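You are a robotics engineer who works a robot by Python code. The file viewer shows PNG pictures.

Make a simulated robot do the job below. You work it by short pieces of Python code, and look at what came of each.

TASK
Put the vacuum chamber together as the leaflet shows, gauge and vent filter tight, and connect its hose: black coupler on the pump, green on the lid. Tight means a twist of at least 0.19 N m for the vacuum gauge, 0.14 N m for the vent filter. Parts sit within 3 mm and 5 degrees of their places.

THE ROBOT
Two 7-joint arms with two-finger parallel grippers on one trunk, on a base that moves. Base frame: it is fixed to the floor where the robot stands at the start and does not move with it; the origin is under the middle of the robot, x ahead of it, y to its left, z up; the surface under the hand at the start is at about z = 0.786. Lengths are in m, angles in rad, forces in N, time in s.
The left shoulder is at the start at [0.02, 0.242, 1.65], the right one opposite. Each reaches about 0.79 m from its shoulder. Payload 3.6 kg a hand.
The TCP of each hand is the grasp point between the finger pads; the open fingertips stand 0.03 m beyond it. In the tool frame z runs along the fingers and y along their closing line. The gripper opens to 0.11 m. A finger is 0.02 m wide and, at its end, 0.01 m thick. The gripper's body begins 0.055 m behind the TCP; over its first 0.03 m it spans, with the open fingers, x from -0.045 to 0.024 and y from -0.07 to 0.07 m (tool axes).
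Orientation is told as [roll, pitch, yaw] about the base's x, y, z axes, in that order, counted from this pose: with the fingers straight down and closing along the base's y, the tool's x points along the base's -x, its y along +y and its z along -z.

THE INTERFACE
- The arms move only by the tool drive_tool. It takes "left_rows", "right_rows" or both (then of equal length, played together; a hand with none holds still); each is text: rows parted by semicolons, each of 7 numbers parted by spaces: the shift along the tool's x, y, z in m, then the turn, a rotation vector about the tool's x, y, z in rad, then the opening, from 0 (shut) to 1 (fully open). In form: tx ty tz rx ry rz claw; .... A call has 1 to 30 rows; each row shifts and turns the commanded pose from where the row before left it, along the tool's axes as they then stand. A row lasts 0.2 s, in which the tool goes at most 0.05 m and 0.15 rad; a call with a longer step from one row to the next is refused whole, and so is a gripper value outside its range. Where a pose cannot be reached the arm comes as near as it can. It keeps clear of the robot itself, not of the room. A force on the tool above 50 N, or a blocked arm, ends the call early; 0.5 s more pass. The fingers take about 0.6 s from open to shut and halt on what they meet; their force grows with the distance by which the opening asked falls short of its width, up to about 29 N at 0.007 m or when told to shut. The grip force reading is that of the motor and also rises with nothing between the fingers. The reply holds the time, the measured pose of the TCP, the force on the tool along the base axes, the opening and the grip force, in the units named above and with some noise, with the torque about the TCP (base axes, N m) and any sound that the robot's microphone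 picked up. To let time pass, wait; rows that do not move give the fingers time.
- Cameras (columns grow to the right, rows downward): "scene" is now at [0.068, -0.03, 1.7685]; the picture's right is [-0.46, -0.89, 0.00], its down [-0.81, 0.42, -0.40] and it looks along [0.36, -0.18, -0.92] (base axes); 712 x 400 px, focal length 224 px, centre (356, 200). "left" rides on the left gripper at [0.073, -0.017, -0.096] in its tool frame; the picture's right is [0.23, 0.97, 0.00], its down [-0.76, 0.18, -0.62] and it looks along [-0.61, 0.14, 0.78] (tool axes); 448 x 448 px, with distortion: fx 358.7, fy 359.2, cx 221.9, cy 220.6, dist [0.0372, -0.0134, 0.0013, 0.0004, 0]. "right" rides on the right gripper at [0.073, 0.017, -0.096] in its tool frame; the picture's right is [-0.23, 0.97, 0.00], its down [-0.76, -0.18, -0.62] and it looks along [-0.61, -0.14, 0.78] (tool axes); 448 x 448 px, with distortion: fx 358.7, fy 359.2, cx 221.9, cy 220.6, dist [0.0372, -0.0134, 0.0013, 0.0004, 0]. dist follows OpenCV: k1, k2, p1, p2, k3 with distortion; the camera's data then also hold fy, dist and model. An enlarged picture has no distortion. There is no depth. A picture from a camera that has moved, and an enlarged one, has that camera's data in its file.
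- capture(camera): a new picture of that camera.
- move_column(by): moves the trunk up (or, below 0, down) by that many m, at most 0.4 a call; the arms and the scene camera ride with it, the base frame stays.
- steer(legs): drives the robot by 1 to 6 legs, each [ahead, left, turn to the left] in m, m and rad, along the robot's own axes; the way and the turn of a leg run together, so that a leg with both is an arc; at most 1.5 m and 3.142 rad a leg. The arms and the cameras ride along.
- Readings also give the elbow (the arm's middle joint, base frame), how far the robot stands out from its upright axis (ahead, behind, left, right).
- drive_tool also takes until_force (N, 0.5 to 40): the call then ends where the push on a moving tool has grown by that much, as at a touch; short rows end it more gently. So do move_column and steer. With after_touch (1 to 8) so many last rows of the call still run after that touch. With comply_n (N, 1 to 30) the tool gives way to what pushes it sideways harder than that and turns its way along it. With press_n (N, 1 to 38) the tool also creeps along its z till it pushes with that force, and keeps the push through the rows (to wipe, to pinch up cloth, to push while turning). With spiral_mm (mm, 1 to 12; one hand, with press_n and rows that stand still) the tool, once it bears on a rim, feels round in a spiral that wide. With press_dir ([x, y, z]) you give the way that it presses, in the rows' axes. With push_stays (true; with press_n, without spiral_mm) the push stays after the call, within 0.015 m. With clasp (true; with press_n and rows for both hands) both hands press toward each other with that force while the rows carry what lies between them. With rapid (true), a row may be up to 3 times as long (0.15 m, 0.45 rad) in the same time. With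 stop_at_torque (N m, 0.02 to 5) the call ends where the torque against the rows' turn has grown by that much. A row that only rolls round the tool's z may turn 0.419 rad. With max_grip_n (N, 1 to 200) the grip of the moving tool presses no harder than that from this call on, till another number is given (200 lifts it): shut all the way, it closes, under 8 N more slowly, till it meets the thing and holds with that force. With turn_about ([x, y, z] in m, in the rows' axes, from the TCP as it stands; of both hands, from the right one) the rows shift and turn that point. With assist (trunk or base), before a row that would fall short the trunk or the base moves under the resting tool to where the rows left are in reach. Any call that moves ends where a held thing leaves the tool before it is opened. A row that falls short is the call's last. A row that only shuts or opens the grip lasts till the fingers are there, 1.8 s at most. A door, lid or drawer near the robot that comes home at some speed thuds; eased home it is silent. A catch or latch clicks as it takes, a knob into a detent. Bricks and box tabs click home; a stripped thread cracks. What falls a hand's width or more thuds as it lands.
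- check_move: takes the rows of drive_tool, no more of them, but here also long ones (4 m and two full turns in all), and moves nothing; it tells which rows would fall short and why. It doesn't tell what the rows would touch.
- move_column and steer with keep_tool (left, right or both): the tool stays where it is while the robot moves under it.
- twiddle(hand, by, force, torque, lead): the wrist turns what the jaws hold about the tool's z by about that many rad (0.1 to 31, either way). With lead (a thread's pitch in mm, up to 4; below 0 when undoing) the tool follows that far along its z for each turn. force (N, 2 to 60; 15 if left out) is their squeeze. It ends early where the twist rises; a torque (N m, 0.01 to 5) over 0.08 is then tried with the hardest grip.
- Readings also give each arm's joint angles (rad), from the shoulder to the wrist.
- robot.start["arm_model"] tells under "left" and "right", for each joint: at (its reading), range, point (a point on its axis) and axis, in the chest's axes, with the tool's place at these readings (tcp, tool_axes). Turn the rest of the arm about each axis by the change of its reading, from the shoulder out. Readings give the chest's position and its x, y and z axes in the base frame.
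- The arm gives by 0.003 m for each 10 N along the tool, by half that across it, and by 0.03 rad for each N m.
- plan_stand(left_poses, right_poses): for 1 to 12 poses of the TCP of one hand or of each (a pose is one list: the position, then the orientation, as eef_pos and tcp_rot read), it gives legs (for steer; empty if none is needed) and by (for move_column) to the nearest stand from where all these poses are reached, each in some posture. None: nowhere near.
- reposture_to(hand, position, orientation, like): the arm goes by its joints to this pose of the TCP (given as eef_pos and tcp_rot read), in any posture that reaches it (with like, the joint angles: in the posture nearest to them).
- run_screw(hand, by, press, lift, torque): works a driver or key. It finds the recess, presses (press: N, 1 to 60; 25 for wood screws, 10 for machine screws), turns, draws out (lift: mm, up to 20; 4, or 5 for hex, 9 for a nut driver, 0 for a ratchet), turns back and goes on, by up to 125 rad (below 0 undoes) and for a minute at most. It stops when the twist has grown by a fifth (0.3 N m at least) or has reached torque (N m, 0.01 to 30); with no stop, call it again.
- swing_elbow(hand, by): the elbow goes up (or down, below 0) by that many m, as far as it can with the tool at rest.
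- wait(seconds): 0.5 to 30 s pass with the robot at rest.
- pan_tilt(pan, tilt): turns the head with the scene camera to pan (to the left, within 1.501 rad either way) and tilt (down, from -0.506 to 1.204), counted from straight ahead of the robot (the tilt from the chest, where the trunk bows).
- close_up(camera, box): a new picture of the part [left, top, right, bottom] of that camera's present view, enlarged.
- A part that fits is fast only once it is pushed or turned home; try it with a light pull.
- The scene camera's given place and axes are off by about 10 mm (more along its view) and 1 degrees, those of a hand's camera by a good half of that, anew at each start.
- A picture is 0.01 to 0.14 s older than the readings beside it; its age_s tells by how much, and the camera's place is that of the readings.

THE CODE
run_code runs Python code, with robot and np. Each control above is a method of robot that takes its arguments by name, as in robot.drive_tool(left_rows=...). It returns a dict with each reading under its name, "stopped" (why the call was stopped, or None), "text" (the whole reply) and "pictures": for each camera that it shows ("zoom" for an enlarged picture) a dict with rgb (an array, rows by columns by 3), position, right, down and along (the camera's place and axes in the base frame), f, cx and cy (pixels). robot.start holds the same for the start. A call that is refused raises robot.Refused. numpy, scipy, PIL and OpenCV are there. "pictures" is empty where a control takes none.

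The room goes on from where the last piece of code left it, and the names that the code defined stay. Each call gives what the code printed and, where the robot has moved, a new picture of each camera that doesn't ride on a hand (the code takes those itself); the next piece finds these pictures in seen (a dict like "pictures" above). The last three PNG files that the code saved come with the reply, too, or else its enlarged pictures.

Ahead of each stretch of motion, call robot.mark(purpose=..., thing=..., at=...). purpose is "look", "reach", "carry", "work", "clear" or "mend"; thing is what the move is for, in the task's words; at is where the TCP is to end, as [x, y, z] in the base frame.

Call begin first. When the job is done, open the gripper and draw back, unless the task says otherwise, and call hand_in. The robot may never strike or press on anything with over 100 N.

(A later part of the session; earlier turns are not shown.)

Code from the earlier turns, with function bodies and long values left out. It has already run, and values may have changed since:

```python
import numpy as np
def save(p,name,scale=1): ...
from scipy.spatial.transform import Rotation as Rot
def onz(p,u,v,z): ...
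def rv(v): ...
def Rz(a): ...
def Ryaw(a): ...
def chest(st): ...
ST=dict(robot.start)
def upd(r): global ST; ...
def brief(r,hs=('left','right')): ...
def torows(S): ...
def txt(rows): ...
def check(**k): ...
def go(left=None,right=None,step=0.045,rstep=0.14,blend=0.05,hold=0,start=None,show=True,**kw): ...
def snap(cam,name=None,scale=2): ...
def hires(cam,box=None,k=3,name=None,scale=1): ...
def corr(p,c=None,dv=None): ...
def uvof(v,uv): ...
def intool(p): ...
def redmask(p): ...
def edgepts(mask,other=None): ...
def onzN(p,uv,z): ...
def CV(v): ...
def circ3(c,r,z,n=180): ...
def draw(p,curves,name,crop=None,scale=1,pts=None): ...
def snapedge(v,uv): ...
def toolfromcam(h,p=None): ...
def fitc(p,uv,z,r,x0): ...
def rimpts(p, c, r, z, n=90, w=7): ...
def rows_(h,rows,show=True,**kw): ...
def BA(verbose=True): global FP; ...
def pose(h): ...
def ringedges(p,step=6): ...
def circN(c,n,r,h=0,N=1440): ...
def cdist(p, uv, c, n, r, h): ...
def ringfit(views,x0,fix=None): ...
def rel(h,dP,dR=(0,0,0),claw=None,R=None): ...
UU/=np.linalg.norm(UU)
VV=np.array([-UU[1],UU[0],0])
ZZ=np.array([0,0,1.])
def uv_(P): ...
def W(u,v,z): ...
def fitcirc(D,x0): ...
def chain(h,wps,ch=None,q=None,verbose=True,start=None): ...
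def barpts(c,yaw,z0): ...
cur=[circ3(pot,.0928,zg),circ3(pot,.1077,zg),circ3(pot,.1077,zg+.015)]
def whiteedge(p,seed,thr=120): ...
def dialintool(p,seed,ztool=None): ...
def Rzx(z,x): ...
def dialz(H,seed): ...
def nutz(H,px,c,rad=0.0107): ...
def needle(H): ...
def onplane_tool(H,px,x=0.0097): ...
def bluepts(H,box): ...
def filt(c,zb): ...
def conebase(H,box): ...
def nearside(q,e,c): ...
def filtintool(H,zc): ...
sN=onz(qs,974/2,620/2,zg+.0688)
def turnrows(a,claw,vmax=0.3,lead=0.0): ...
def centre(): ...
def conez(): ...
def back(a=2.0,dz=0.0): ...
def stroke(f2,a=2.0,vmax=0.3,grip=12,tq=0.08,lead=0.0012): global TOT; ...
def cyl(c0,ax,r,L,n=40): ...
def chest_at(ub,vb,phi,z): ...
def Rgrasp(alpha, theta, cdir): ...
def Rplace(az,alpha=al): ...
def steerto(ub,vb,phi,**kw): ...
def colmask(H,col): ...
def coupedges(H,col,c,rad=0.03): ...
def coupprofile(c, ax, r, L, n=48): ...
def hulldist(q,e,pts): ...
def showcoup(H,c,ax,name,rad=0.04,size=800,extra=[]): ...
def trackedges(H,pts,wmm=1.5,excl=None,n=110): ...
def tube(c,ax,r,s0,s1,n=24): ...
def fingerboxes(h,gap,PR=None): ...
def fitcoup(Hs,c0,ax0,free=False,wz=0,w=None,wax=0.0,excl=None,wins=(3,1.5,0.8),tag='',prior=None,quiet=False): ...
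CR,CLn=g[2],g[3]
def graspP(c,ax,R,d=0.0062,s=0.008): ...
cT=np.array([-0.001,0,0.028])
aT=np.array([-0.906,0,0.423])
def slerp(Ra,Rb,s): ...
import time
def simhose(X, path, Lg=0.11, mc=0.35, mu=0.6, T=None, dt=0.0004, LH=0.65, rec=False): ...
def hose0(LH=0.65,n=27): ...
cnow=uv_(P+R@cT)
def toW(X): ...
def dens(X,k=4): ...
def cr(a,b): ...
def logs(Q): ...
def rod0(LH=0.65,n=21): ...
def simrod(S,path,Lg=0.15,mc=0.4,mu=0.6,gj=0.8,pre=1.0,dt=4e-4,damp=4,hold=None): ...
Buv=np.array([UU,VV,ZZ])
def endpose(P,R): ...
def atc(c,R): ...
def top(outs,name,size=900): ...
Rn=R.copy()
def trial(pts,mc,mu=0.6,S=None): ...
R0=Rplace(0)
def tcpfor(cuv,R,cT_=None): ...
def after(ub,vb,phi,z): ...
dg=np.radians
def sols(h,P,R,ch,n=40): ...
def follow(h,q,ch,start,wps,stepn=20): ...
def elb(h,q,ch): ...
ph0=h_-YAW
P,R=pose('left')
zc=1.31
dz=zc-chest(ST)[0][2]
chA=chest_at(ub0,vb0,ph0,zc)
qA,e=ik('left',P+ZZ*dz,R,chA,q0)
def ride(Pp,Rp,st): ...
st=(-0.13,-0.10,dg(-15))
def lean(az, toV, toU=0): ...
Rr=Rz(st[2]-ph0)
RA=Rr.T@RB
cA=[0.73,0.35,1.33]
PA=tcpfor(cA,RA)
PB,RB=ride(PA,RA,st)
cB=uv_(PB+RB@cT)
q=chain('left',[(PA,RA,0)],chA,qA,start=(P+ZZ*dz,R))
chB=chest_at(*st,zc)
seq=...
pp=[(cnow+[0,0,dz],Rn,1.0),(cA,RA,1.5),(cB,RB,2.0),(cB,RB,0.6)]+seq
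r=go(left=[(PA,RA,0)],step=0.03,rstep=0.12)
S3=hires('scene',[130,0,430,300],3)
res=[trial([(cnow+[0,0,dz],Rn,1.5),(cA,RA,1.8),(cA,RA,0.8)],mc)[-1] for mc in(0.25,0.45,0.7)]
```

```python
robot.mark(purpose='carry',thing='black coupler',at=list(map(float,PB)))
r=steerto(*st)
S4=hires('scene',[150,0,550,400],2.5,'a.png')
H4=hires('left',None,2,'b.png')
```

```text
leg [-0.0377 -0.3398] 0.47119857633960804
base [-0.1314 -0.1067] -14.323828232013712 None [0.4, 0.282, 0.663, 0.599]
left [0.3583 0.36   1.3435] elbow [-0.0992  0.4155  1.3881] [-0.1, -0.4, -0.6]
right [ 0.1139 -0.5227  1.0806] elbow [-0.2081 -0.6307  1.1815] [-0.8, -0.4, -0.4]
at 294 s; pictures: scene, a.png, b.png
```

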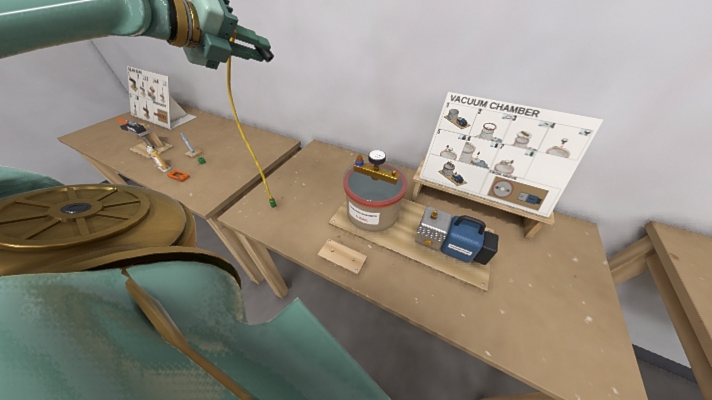

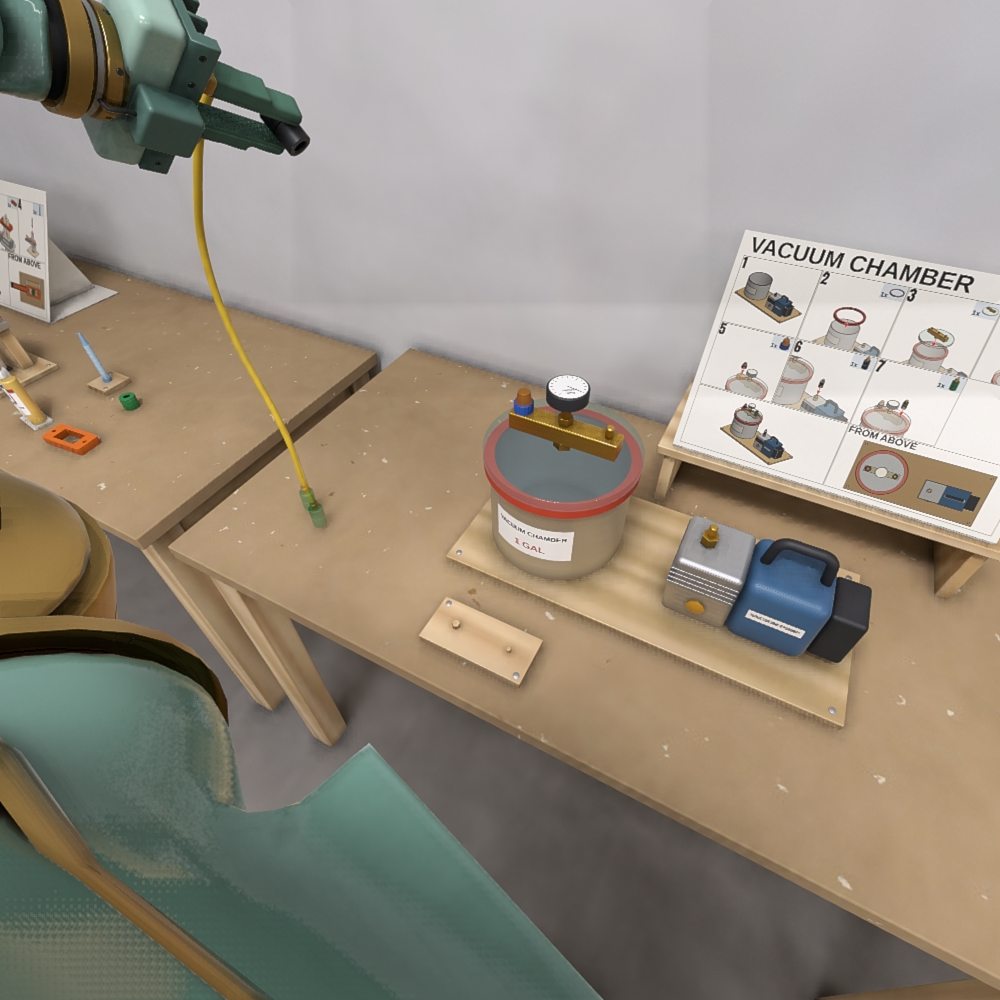

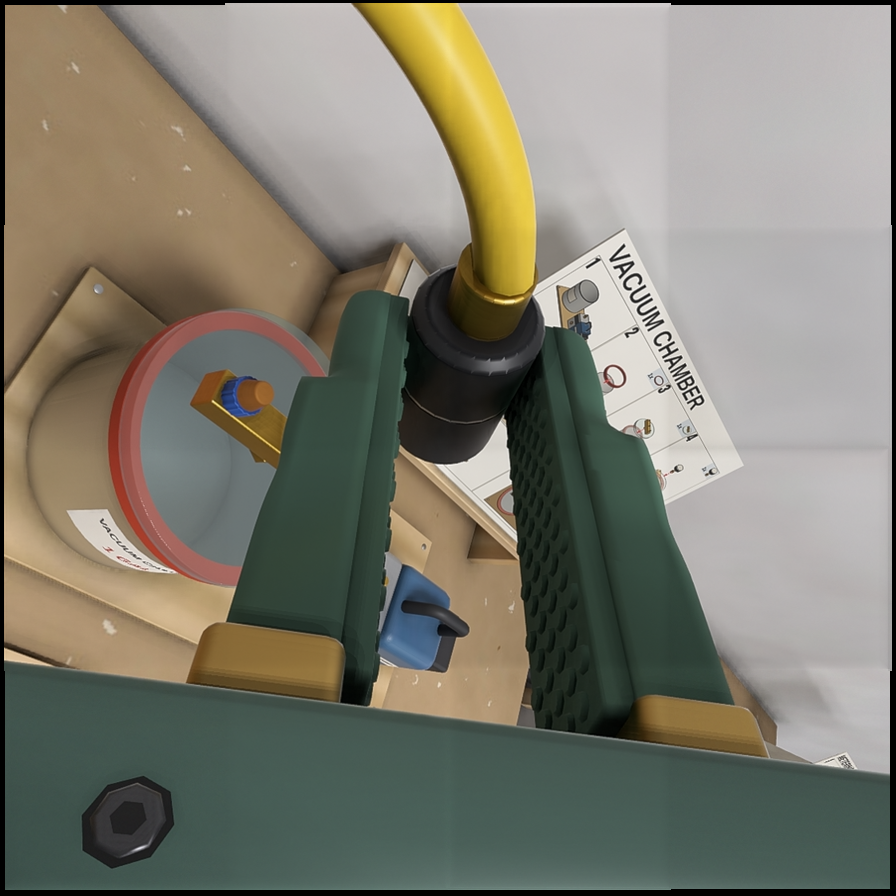

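```python
P,R=pose('left'); 
S5=hires('scene',[240,30,300,80],6); H5=hires('left',[140,90,310,260],4); P,R=H5['tool']
c,ax,_,_=fitcoup([H5,S5],P+R@cT,R@aT,excl=[fingerboxes('left',0.0207,(P,R))]*2,prior=lambda c,ax: np.r_[np.full(10,(c-P)@R[:,1]),np.full(10,0.02*ax@R[:,1])])
print('tool c',R.T@(c-P),'ax',R.T@ax)
showcoup(S5,c,ax,'a.png',rad=0.04,size=600); showcoup(H5,c,ax,'b.png',rad=0.03,size=600)
pN=np.array([0.453,-0.242,0.9302])
S6=hires('scene',[330,140,460,240],6)
draw(corr(S6),[circ3(pN,0.0055) if False else np.array([pN+0.0055*np.array([np.cos(a),np.sin(a),0]) for a in np.linspace(0,6.28,16)]),np.array([sN+0.0055*np.array([np.cos(a),np.sin(a),0]) for a in np.linspace(0,6.28,16)])]+cur,'c.png',scale=1.6)
for i in range(6):
    p=robot.capture(camera='scene')['pictures']['scene']; im=p['rgb'].astype(int)[170:240,240:320]
    m=(im[...,1]>im[...,0]+25)&(im[...,1]>im[...,2]+10); ys,xs=np.nonzero(m); print(xs.mean()+240,ys.mean()+170,uv_(onz(corr(dict(p,cam='scene')),xs.mean()+240,ys.mean()+170,0.81))); time.sleep(0.2)
```

```text
c [0.3821 0.3563 1.3307] ax [ 0.0089 -0.7088 -0.7053] r 0.0111 L 0.0349 res 0.00011 [35, 33]
tool c [-0.0007 -0.      0.0272] ax [-0.9017  0.0017  0.4323]
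270.4736842105263 201.68421052631578 [0.3734 0.5136 0.81  ]
274.89473684210526 201.4736842105263 [0.3823 0.499  0.81  ]
280.3333333333333 202.52380952380952 [0.3879 0.4762 0.81  ]
284.27272727272725 203.5909090909091 [0.3905 0.4588 0.81  ]
282.30434782608694 203.73913043478262 [0.3863 0.4651 0.81  ]
276.39130434782606 203.43478260869566 [0.3769 0.4866 0.81  ]
at 300 s; pictures: a.png, b.png, c.png
```

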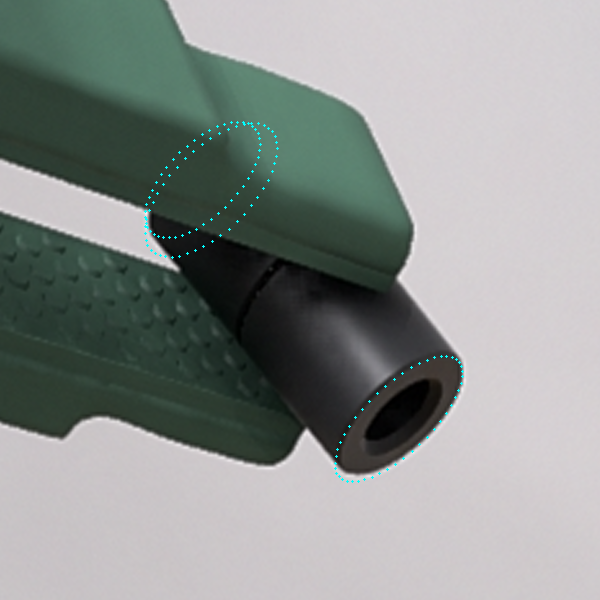

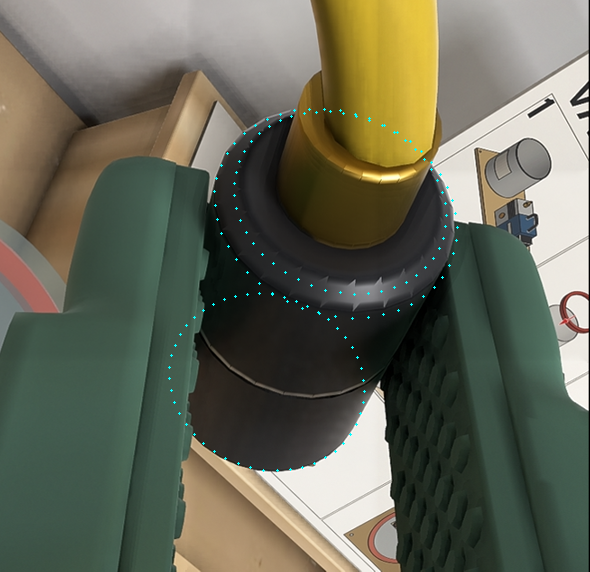

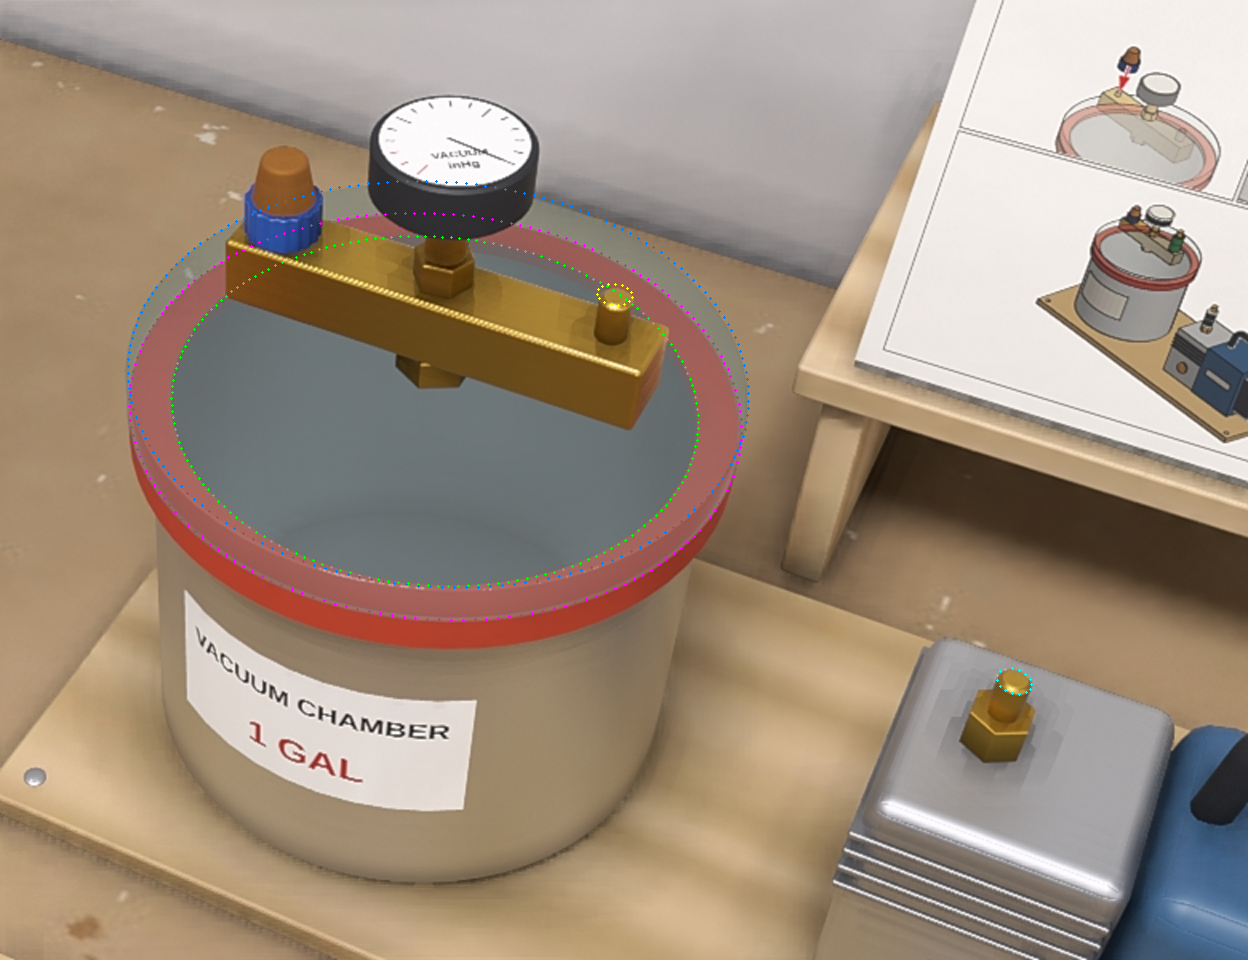

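```python
cT=np.array([-0.0008,0,0.0274]); aT=np.array([-0.9025,0,0.4307]); alp=np.arctan2(aT[2],-aT[0]); print(np.degrees(alp))
R0=Rplace(0,alp); P,R=pose('left'); cB=uv_(P+R@cT); pNu=uv_(pN)
seq=[([0.40,0.24,1.19],lean(3,40,-5),0.8),([0.42,0.07,1.06],lean(0,25,-5),0.9),([0.485,-0.065,1.0],R0,0.9),([pNu[0],pNu[1],0.978],R0,0.6)]
wps=[(tcpfor(c,Rr_),Rr_,0) for c,Rr_,T in seq]
chain('left',wps); check(left=wps,step=0.035,rstep=0.12)
SB={}
for mc,nm in((0.3,'a.png'),(0.45,'b.png')):
    SB[mc]=trial([(cnow+[0,0,dz],Rn,0.8),(cA,RA,1.2),(cB,R,1.5),(cB,R,2.5)],mc)[-1]
    o=[SB[mc]]+trial(seq+[([pNu[0],pNu[1],0.93],R0,1.0)],mc,S=SB[mc]); top(o,nm); print([x['X'][-1].round(3).tolist() for x in o])
```

```text
25.511872613474623
[ 1.76  1.98 -1.89  2.35  0.42 -0.56 -1.05] err 0.0002 elbow uvz [-0.049  0.43   1.289] wrist [0.196 0.28  1.254]
[ 1.68  1.09 -2.38  2.26  0.11 -1.53 -0.14] err 0.0001 elbow uvz [0.193 0.335 1.298] wrist [0.216 0.102 1.128]
[ 1.58  0.46 -2.25  1.76  0.67 -1.62 -0.44] err 0.0000 elbow uvz [0.277 0.158 1.278] wrist [ 0.289 -0.065  1.094]
[ 1.54  0.4  -2.26  1.6   0.62 -1.5  -0.47] err 0.0000 elbow uvz [0.277 0.14  1.265] wrist [ 0.312 -0.073  1.072]
20 rows: every row is in reach
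[[0.371, 0.476, 0.797], [0.371, 0.472, 0.79], [0.371, 0.472, 0.79], [0.39, 0.396, 0.79], [0.404, 0.345, 0.79], [0.404, 0.345, 0.79]]
[[0.403, 0.477, 0.79], [0.403, 0.477, 0.79], [0.403, 0.477, 0.79], [0.41, 0.433, 0.79], [0.418, 0.389, 0.79], [0.418, 0.389, 0.79]]
at 303 s; pictures: scene, a.png, b.png
```

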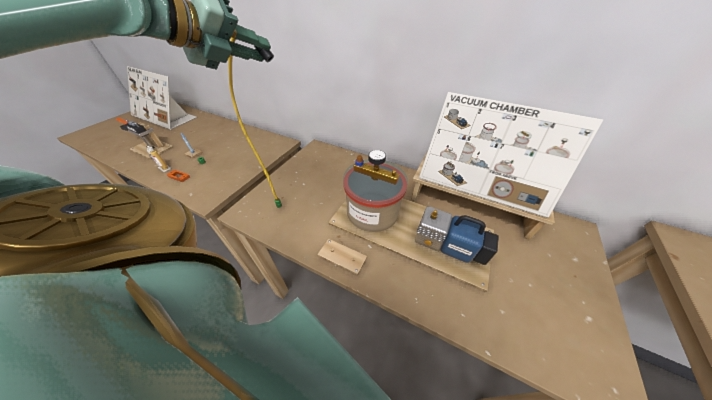

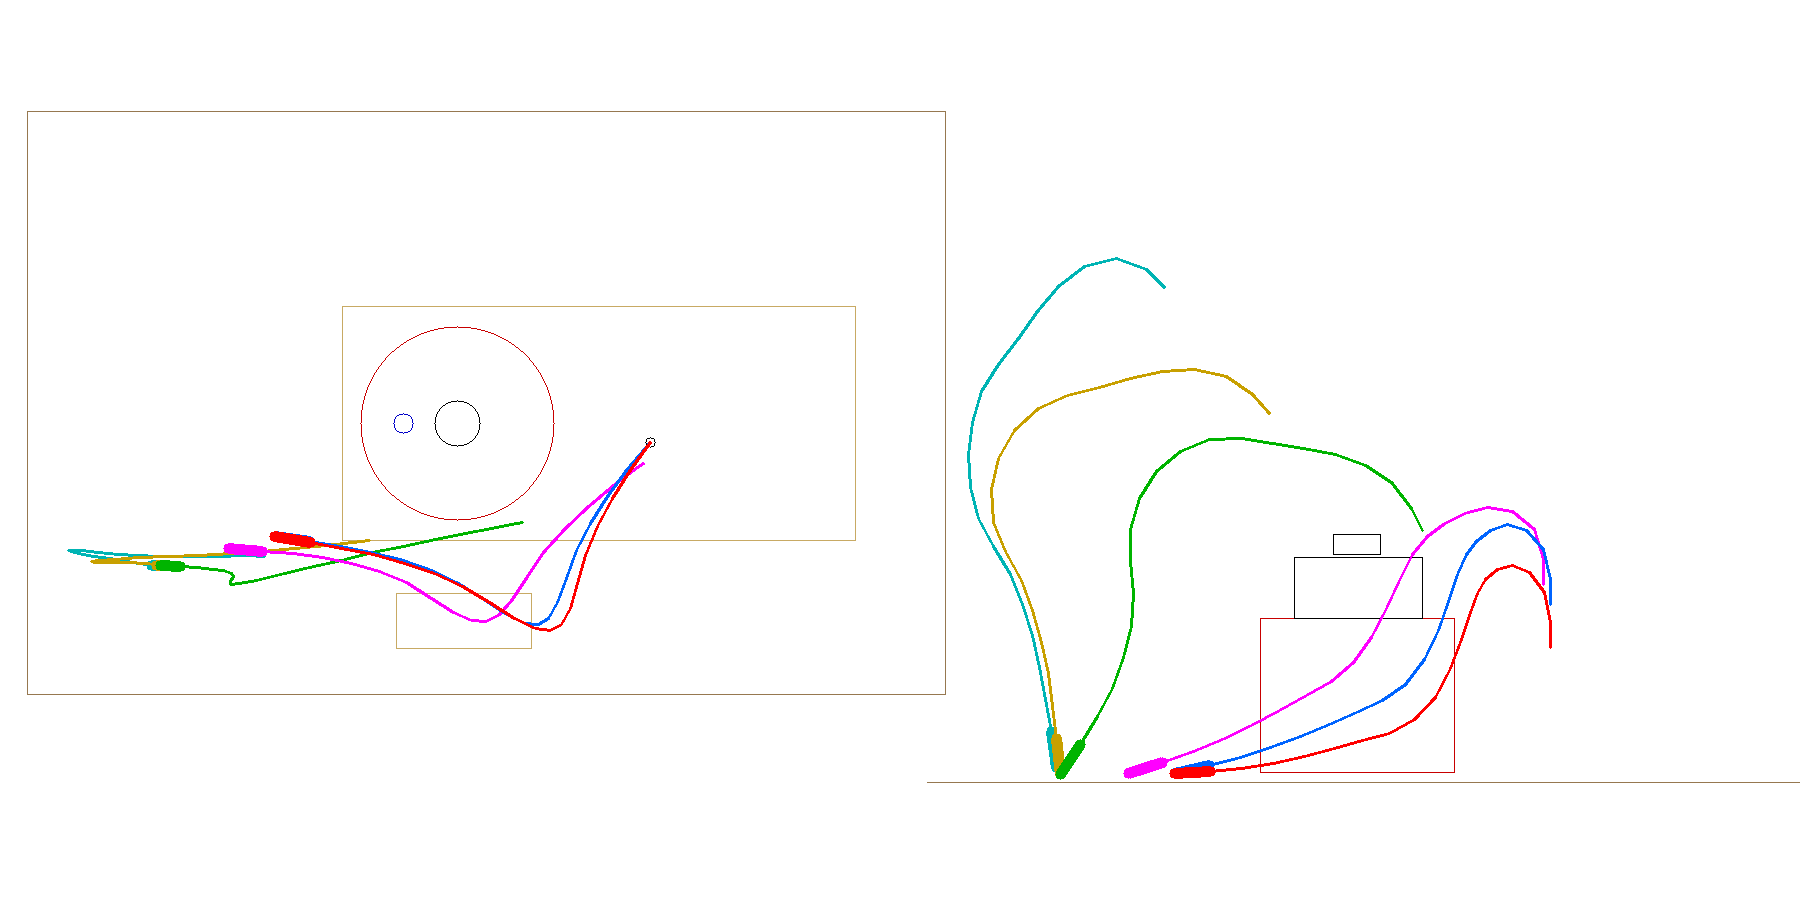

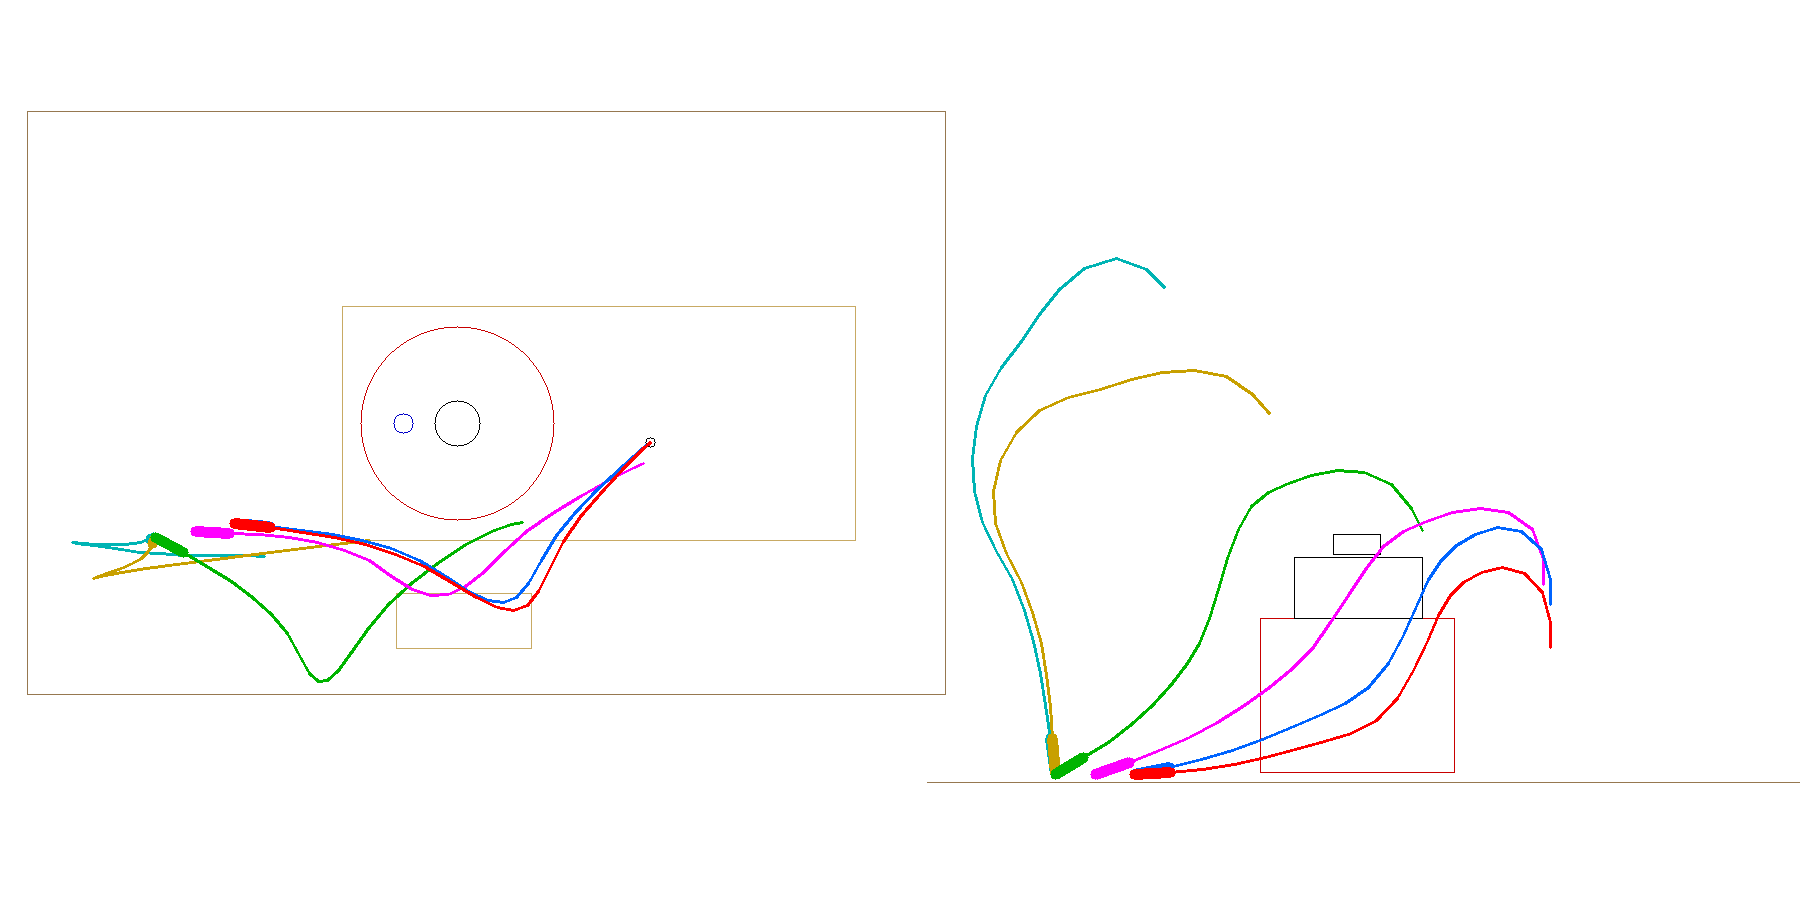

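```python
robot.mark(purpose='carry',thing='black coupler',at=list(map(float,tcpfor([pNu[0],pNu[1],0.93],R0))))
r=go(left=wps,step=0.033,rstep=0.11,blend=0.04)
time.sleep(1.0)
H6=hires('left',None,2,'b.png')
S7=hires('scene',[230,90,530,330],3,'a.png')
```

```text
21 rows
t 308.0 stopped: None
  left p [0.4328, -0.2342, 0.9907] rot [0.006, 1.124, 2.8] F [0.0, 0.0, -1.0] M [-0.07, 0.02, 0.0] gap 0.0207 gf 28.4 q [1.431, 0.463, -2.091, 1.604, 0.562, -1.531, -0.592]
  >> left joints allow a turn about the tool's z of: [2.618, -5.236]
  err left [ 0.0007 -0.0002  0.0009] [-0.0015 -0.0011  0.0031]
at 308 s; pictures: scene, b.png, a.png
```

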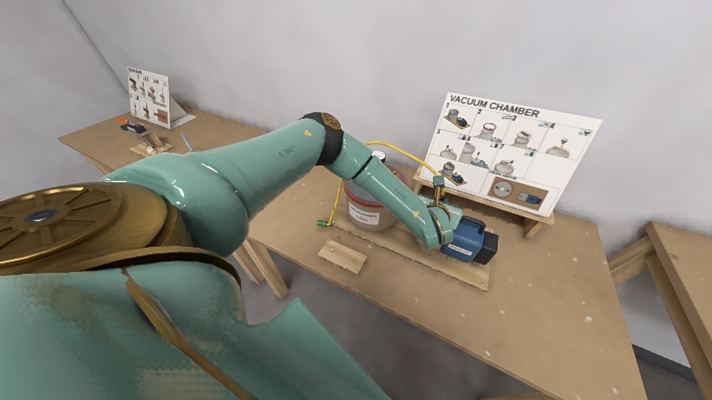

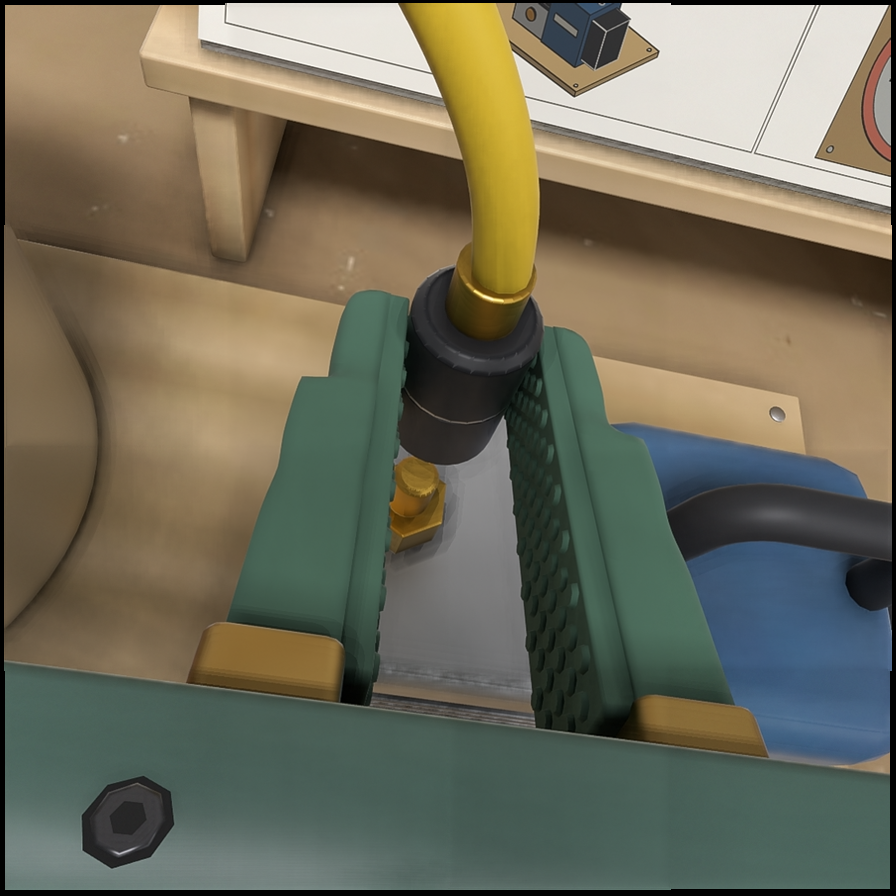

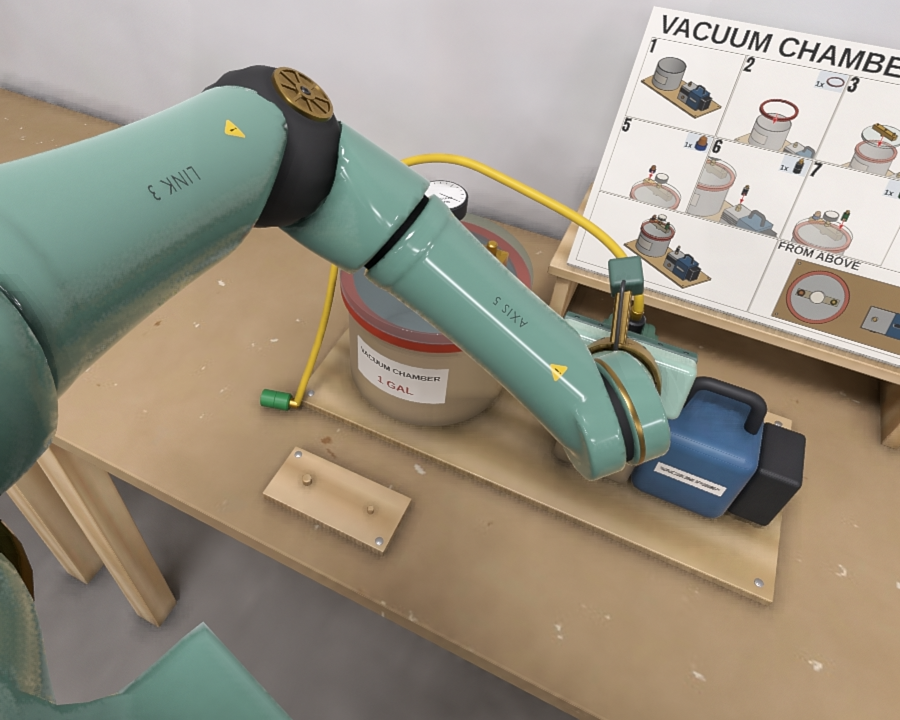

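```python
H7=hires('left',[170,110,290,290],5); P,R=H7['tool']; q=corr(H7)
def ring(c,r,n=24): return np.array([c+r*np.array([np.cos(a),np.sin(a),0]) for a in np.linspace(0,2*np.pi,n,endpoint=False)])
c,ax,_,_=fitcoup([H7],P+R@cT,R@aT,excl=[fingerboxes('left',0.0207,(P,R))],prior=lambda c,ax: np.r_[np.full(10,(c-P)@R[:,1]),np.full(10,0.02*ax@R[:,1]),np.full(10,(c-P-R@cT)@(R@aT))])
print('tool c',R.T@(c-P),'ax',R.T@ax)
cc=P+R@cT; print('coupler',uv_(cc),'axis',uv_(R@aT),'nipple',pNu)
draw(q,[ring(pN,0.0055),ring(pN-ZZ*0.0175,0.0055),coupprofile(cc,R@aT,CR,CLn)],'a.png',scale=1.3)
save(H7,'b.png',1.3)
```

```text
c [ 0.509  -0.0728  0.9789] ax [-0.0072 -0.002  -1.    ] r 0.0111 L 0.0349 res 0.00000 [35]
tool c [-0.0009 -0.0001  0.0273] ax [-0.9063  0.0009  0.4227]
coupler [ 0.5091 -0.0729  0.9789] axis [ 0.0016 -0.0011 -1.    ] nipple [ 0.5084 -0.073   0.9302]
at 308 s; pictures: a.png, b.png
```

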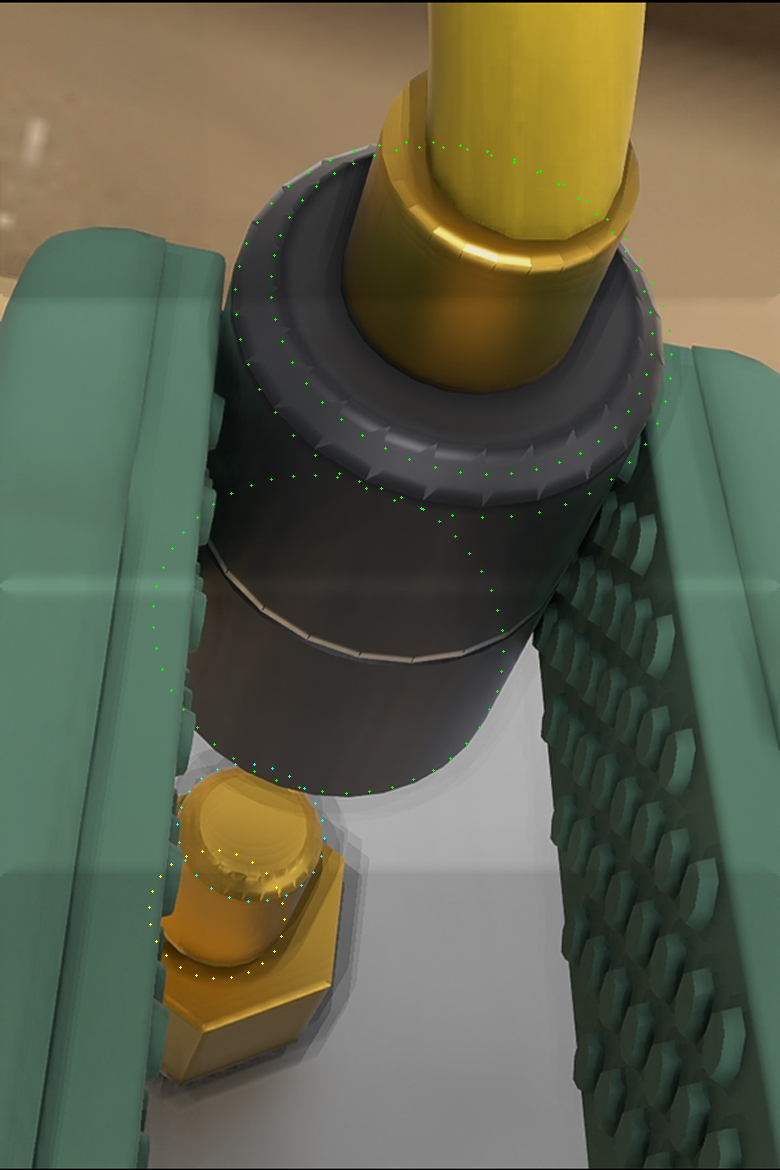

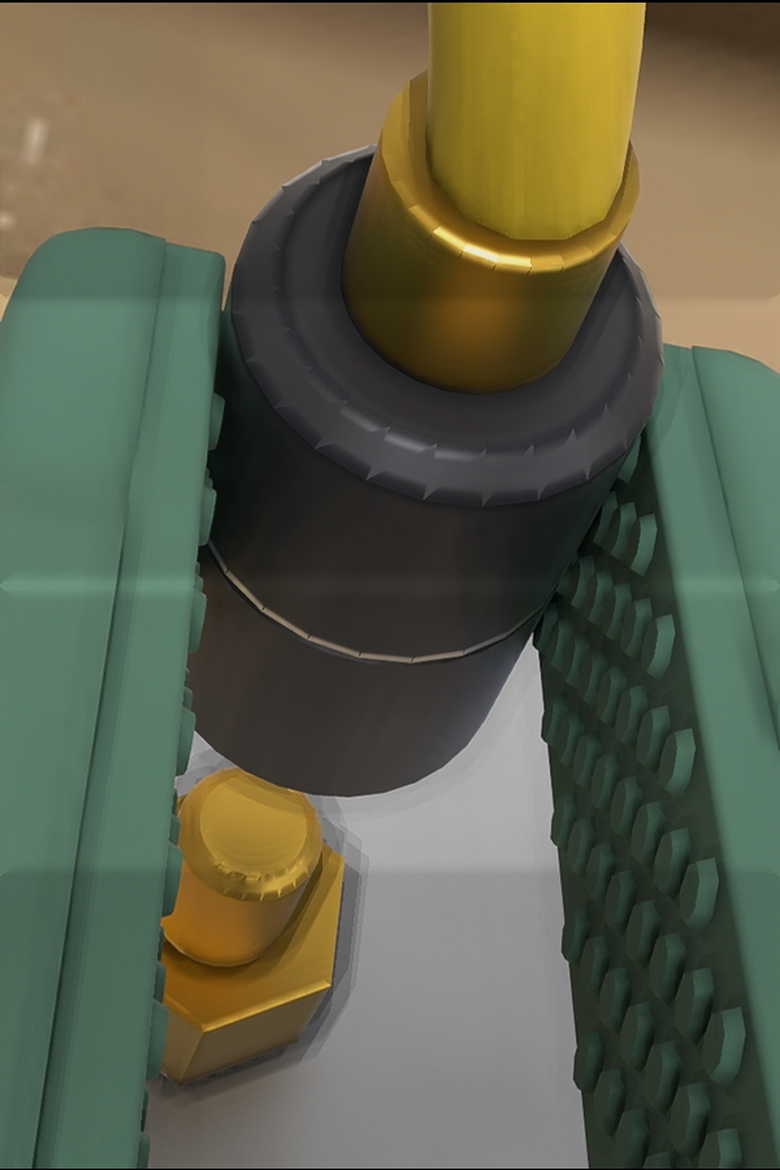

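```python
robot.mark(purpose='work',thing='black coupler',at=list(map(float,tcpfor([pNu[0],pNu[1],0.933],R0))))
R=pose('left')[1]
rows=[rel('left',-ZZ*0.013-UU*0.0003,R=R)]*2+[rel('left',-ZZ*0.002,R=R)]*12
r=rows_('left',rows,until_force=10)
P,R=pose('left'); print('coupler centre',uv_(P+R@cT),'opening z',(P+R@cT)[2]-CLn/2)
H8=hires('left',[150,100,310,290],4,'a.png')
```

```text
t 311.9 stopped: stopped in row 13 (left hand): the force on the tool changed by as much as was asked; the commanded pose now lies on the row's line, as far along as the tool got
  left p [0.4308, -0.2347, 0.9504] rot [-0.003, 1.132, 2.794] F [0.4, 1.0, 1.3] M [-0.06, -0.01, 0.03] gap 0.0207 gf 27.9 q [1.34, 0.414, -2.105, 1.482, 0.48, -1.485, -0.559]
  >> left joints allow a turn about the tool's z of: [2.793, -5.236]
  >> stopped in row 13 (left hand): the force on the tool changed by as much as was asked; the commanded pose now lies on the row's line, as far along as the tool got
coupler centre [ 0.5095 -0.0725  0.9377] opening z 0.9202926106604689
at 312 s; pictures: scene, a.png
```

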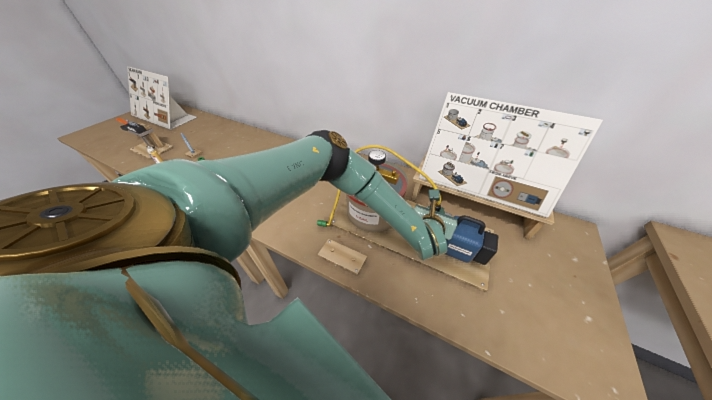

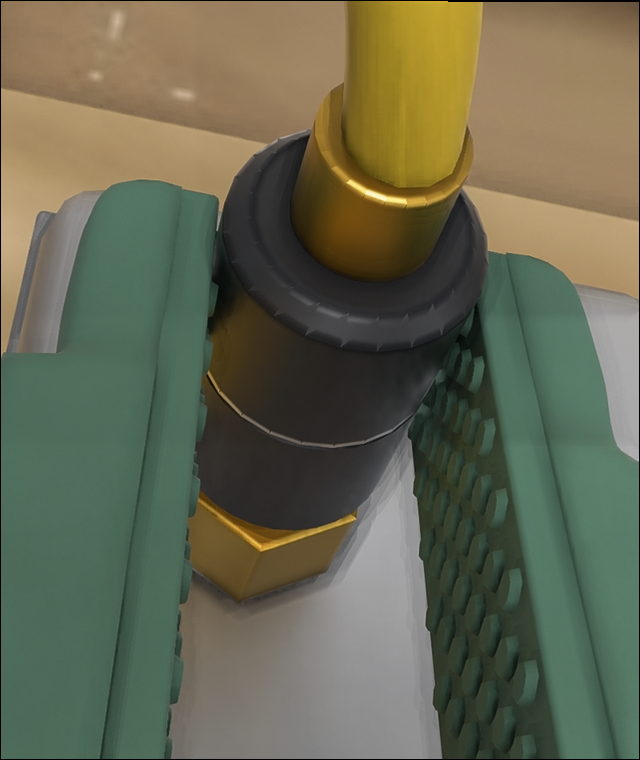

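```python
R=pose('left')[1]
r=rows_('left',[rel('left',-ZZ*0.0015,R=R)]*8,until_force=24)
P,R=pose('left'); print('coupler centre',uv_(P+R@cT),'opening z',(P+R@cT)[2]-CLn/2)
H9=hires('left',[150,100,310,290],4,'a.png')
```

```text
t 313.8 stopped: None
  left p [0.4295, -0.2346, 0.9452] rot [-0.01, 1.152, 2.792] F [2.1, 0.5, 15.1] M [-0.06, -0.32, 0.04] gap 0.0207 gf 28.3 q [1.318, 0.403, -2.105, 1.456, 0.454, -1.491, -0.543]
  >> left joints allow a turn about the tool's z of: [2.793, -5.236]
  >> heard: snap
coupler centre [ 0.5089 -0.0727  0.9321] opening z 0.9146289574772455
at 314 s; pictures: scene, a.png
```

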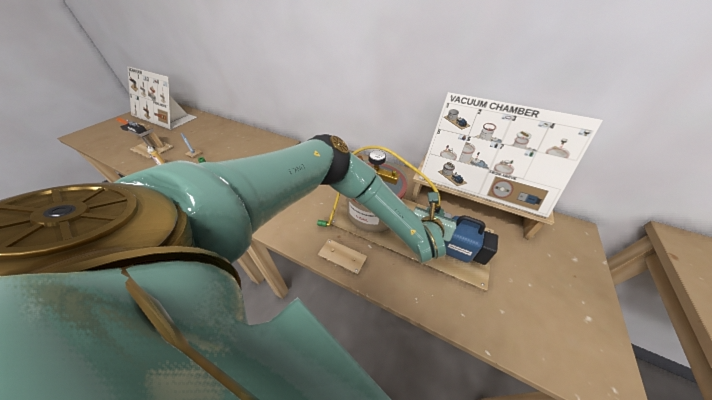

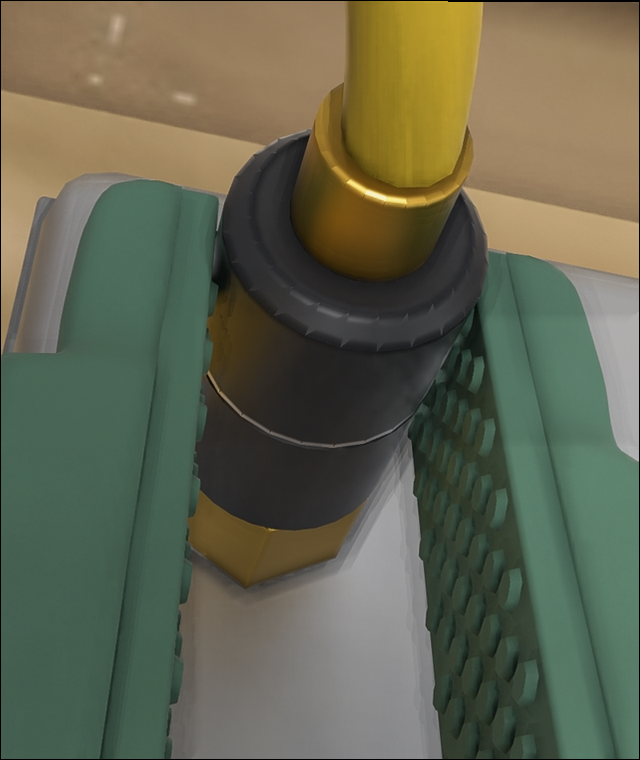

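```python
R=pose('left')[1]
r=rows_('left',[rel('left',ZZ*0.0028,R=R)]*3+[rel('left',[0,0,0],R=R)]*2)
P,R=pose('left'); print('coupler centre',uv_(P+R@cT),'opening z',(P+R@cT)[2]-CLn/2, r.get('left_mean force'))
H10=hires('left',[150,100,310,290],4,'a.png')
S8=hires('scene',[290,130,470,260],6,'b.png')
```

```text
t 314.9 stopped: None
  left p [0.4309, -0.2337, 0.9455] rot [-0.005, 1.129, 2.788] F [1.9, -2.1, -4.2] M [-0.04, -0.07, -0.02] gap 0.0207 gf 28.2 q [1.328, 0.412, -2.103, 1.473, 0.469, -1.48, -0.557]
  >> left joints allow a turn about the tool's z of: [2.793, -5.236]
coupler centre [ 0.5085 -0.0723  0.9324] opening z 0.9149202594846378 [2.57, -1.87, -4.13]
at 315 s; pictures: scene, a.png, b.png
```

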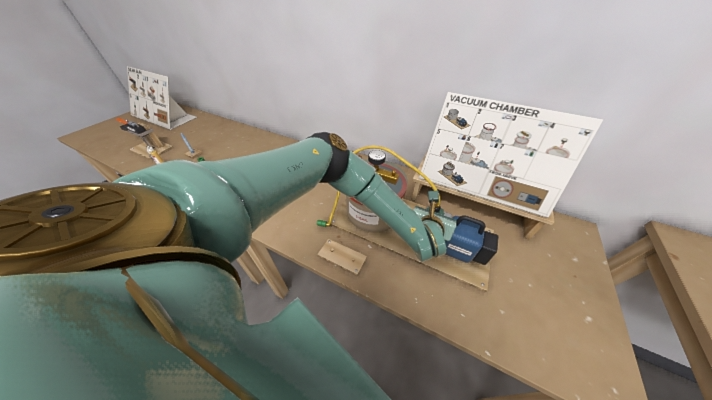

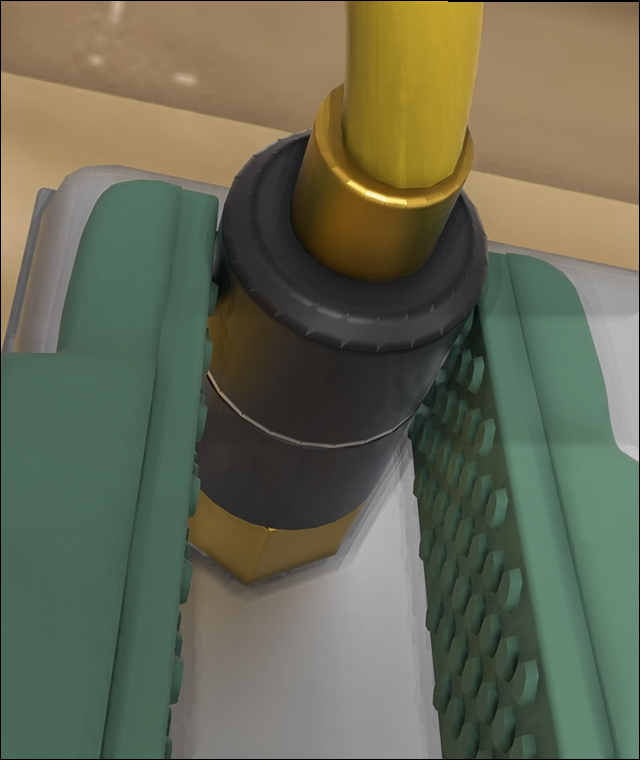

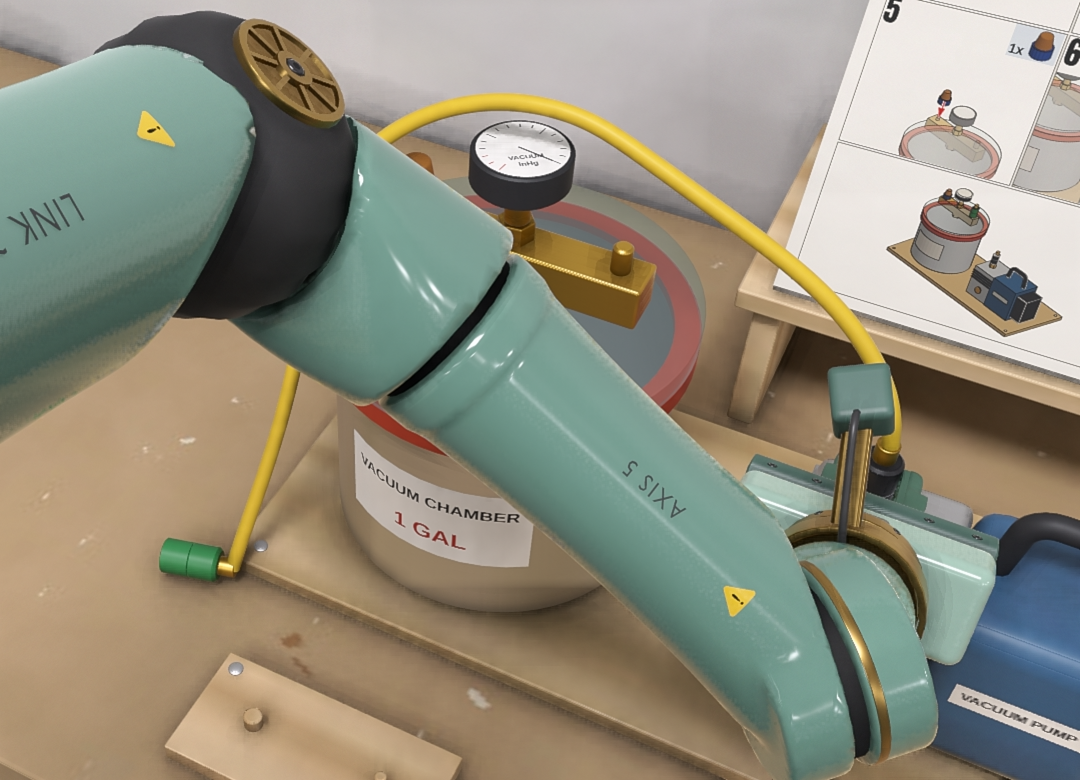

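```python
S9=hires('scene',[300,205,345,240],6)
q=corr(S9); im=S9['rgb'].astype(int); m=(im[...,1]>im[...,0]+25)&(im[...,1]>im[...,2]+10); ys,xs=np.nonzero(m)
g0=onz(q,xs.mean(),ys.mean(),0.7905); print(uv_(g0))
ax0=np.cos(dg(115))*UU+np.sin(dg(115))*VV
cg,ag,_,_=fitcoup([S9],g0,ax0,wz=3,wins=(4,2,1),prior=lambda c,ax: np.full(20,0.05*ax[2]))
print(np.degrees(np.arctan2(ag@VV,ag@UU)))
showcoup(S9,cg,ag,'a.png',rad=0.06)
HR=hires('right',None,2,'b.png')
```

```text
[0.3897 0.2865 0.7905]
 c [0.3898 0.2848 0.7905] ax [-0.2465  0.9691 -0.    ] r 0.0111 L 0.0349 res 0.00009 [94]
104.26951287864787
at 315 s; pictures: a.png, b.png
```

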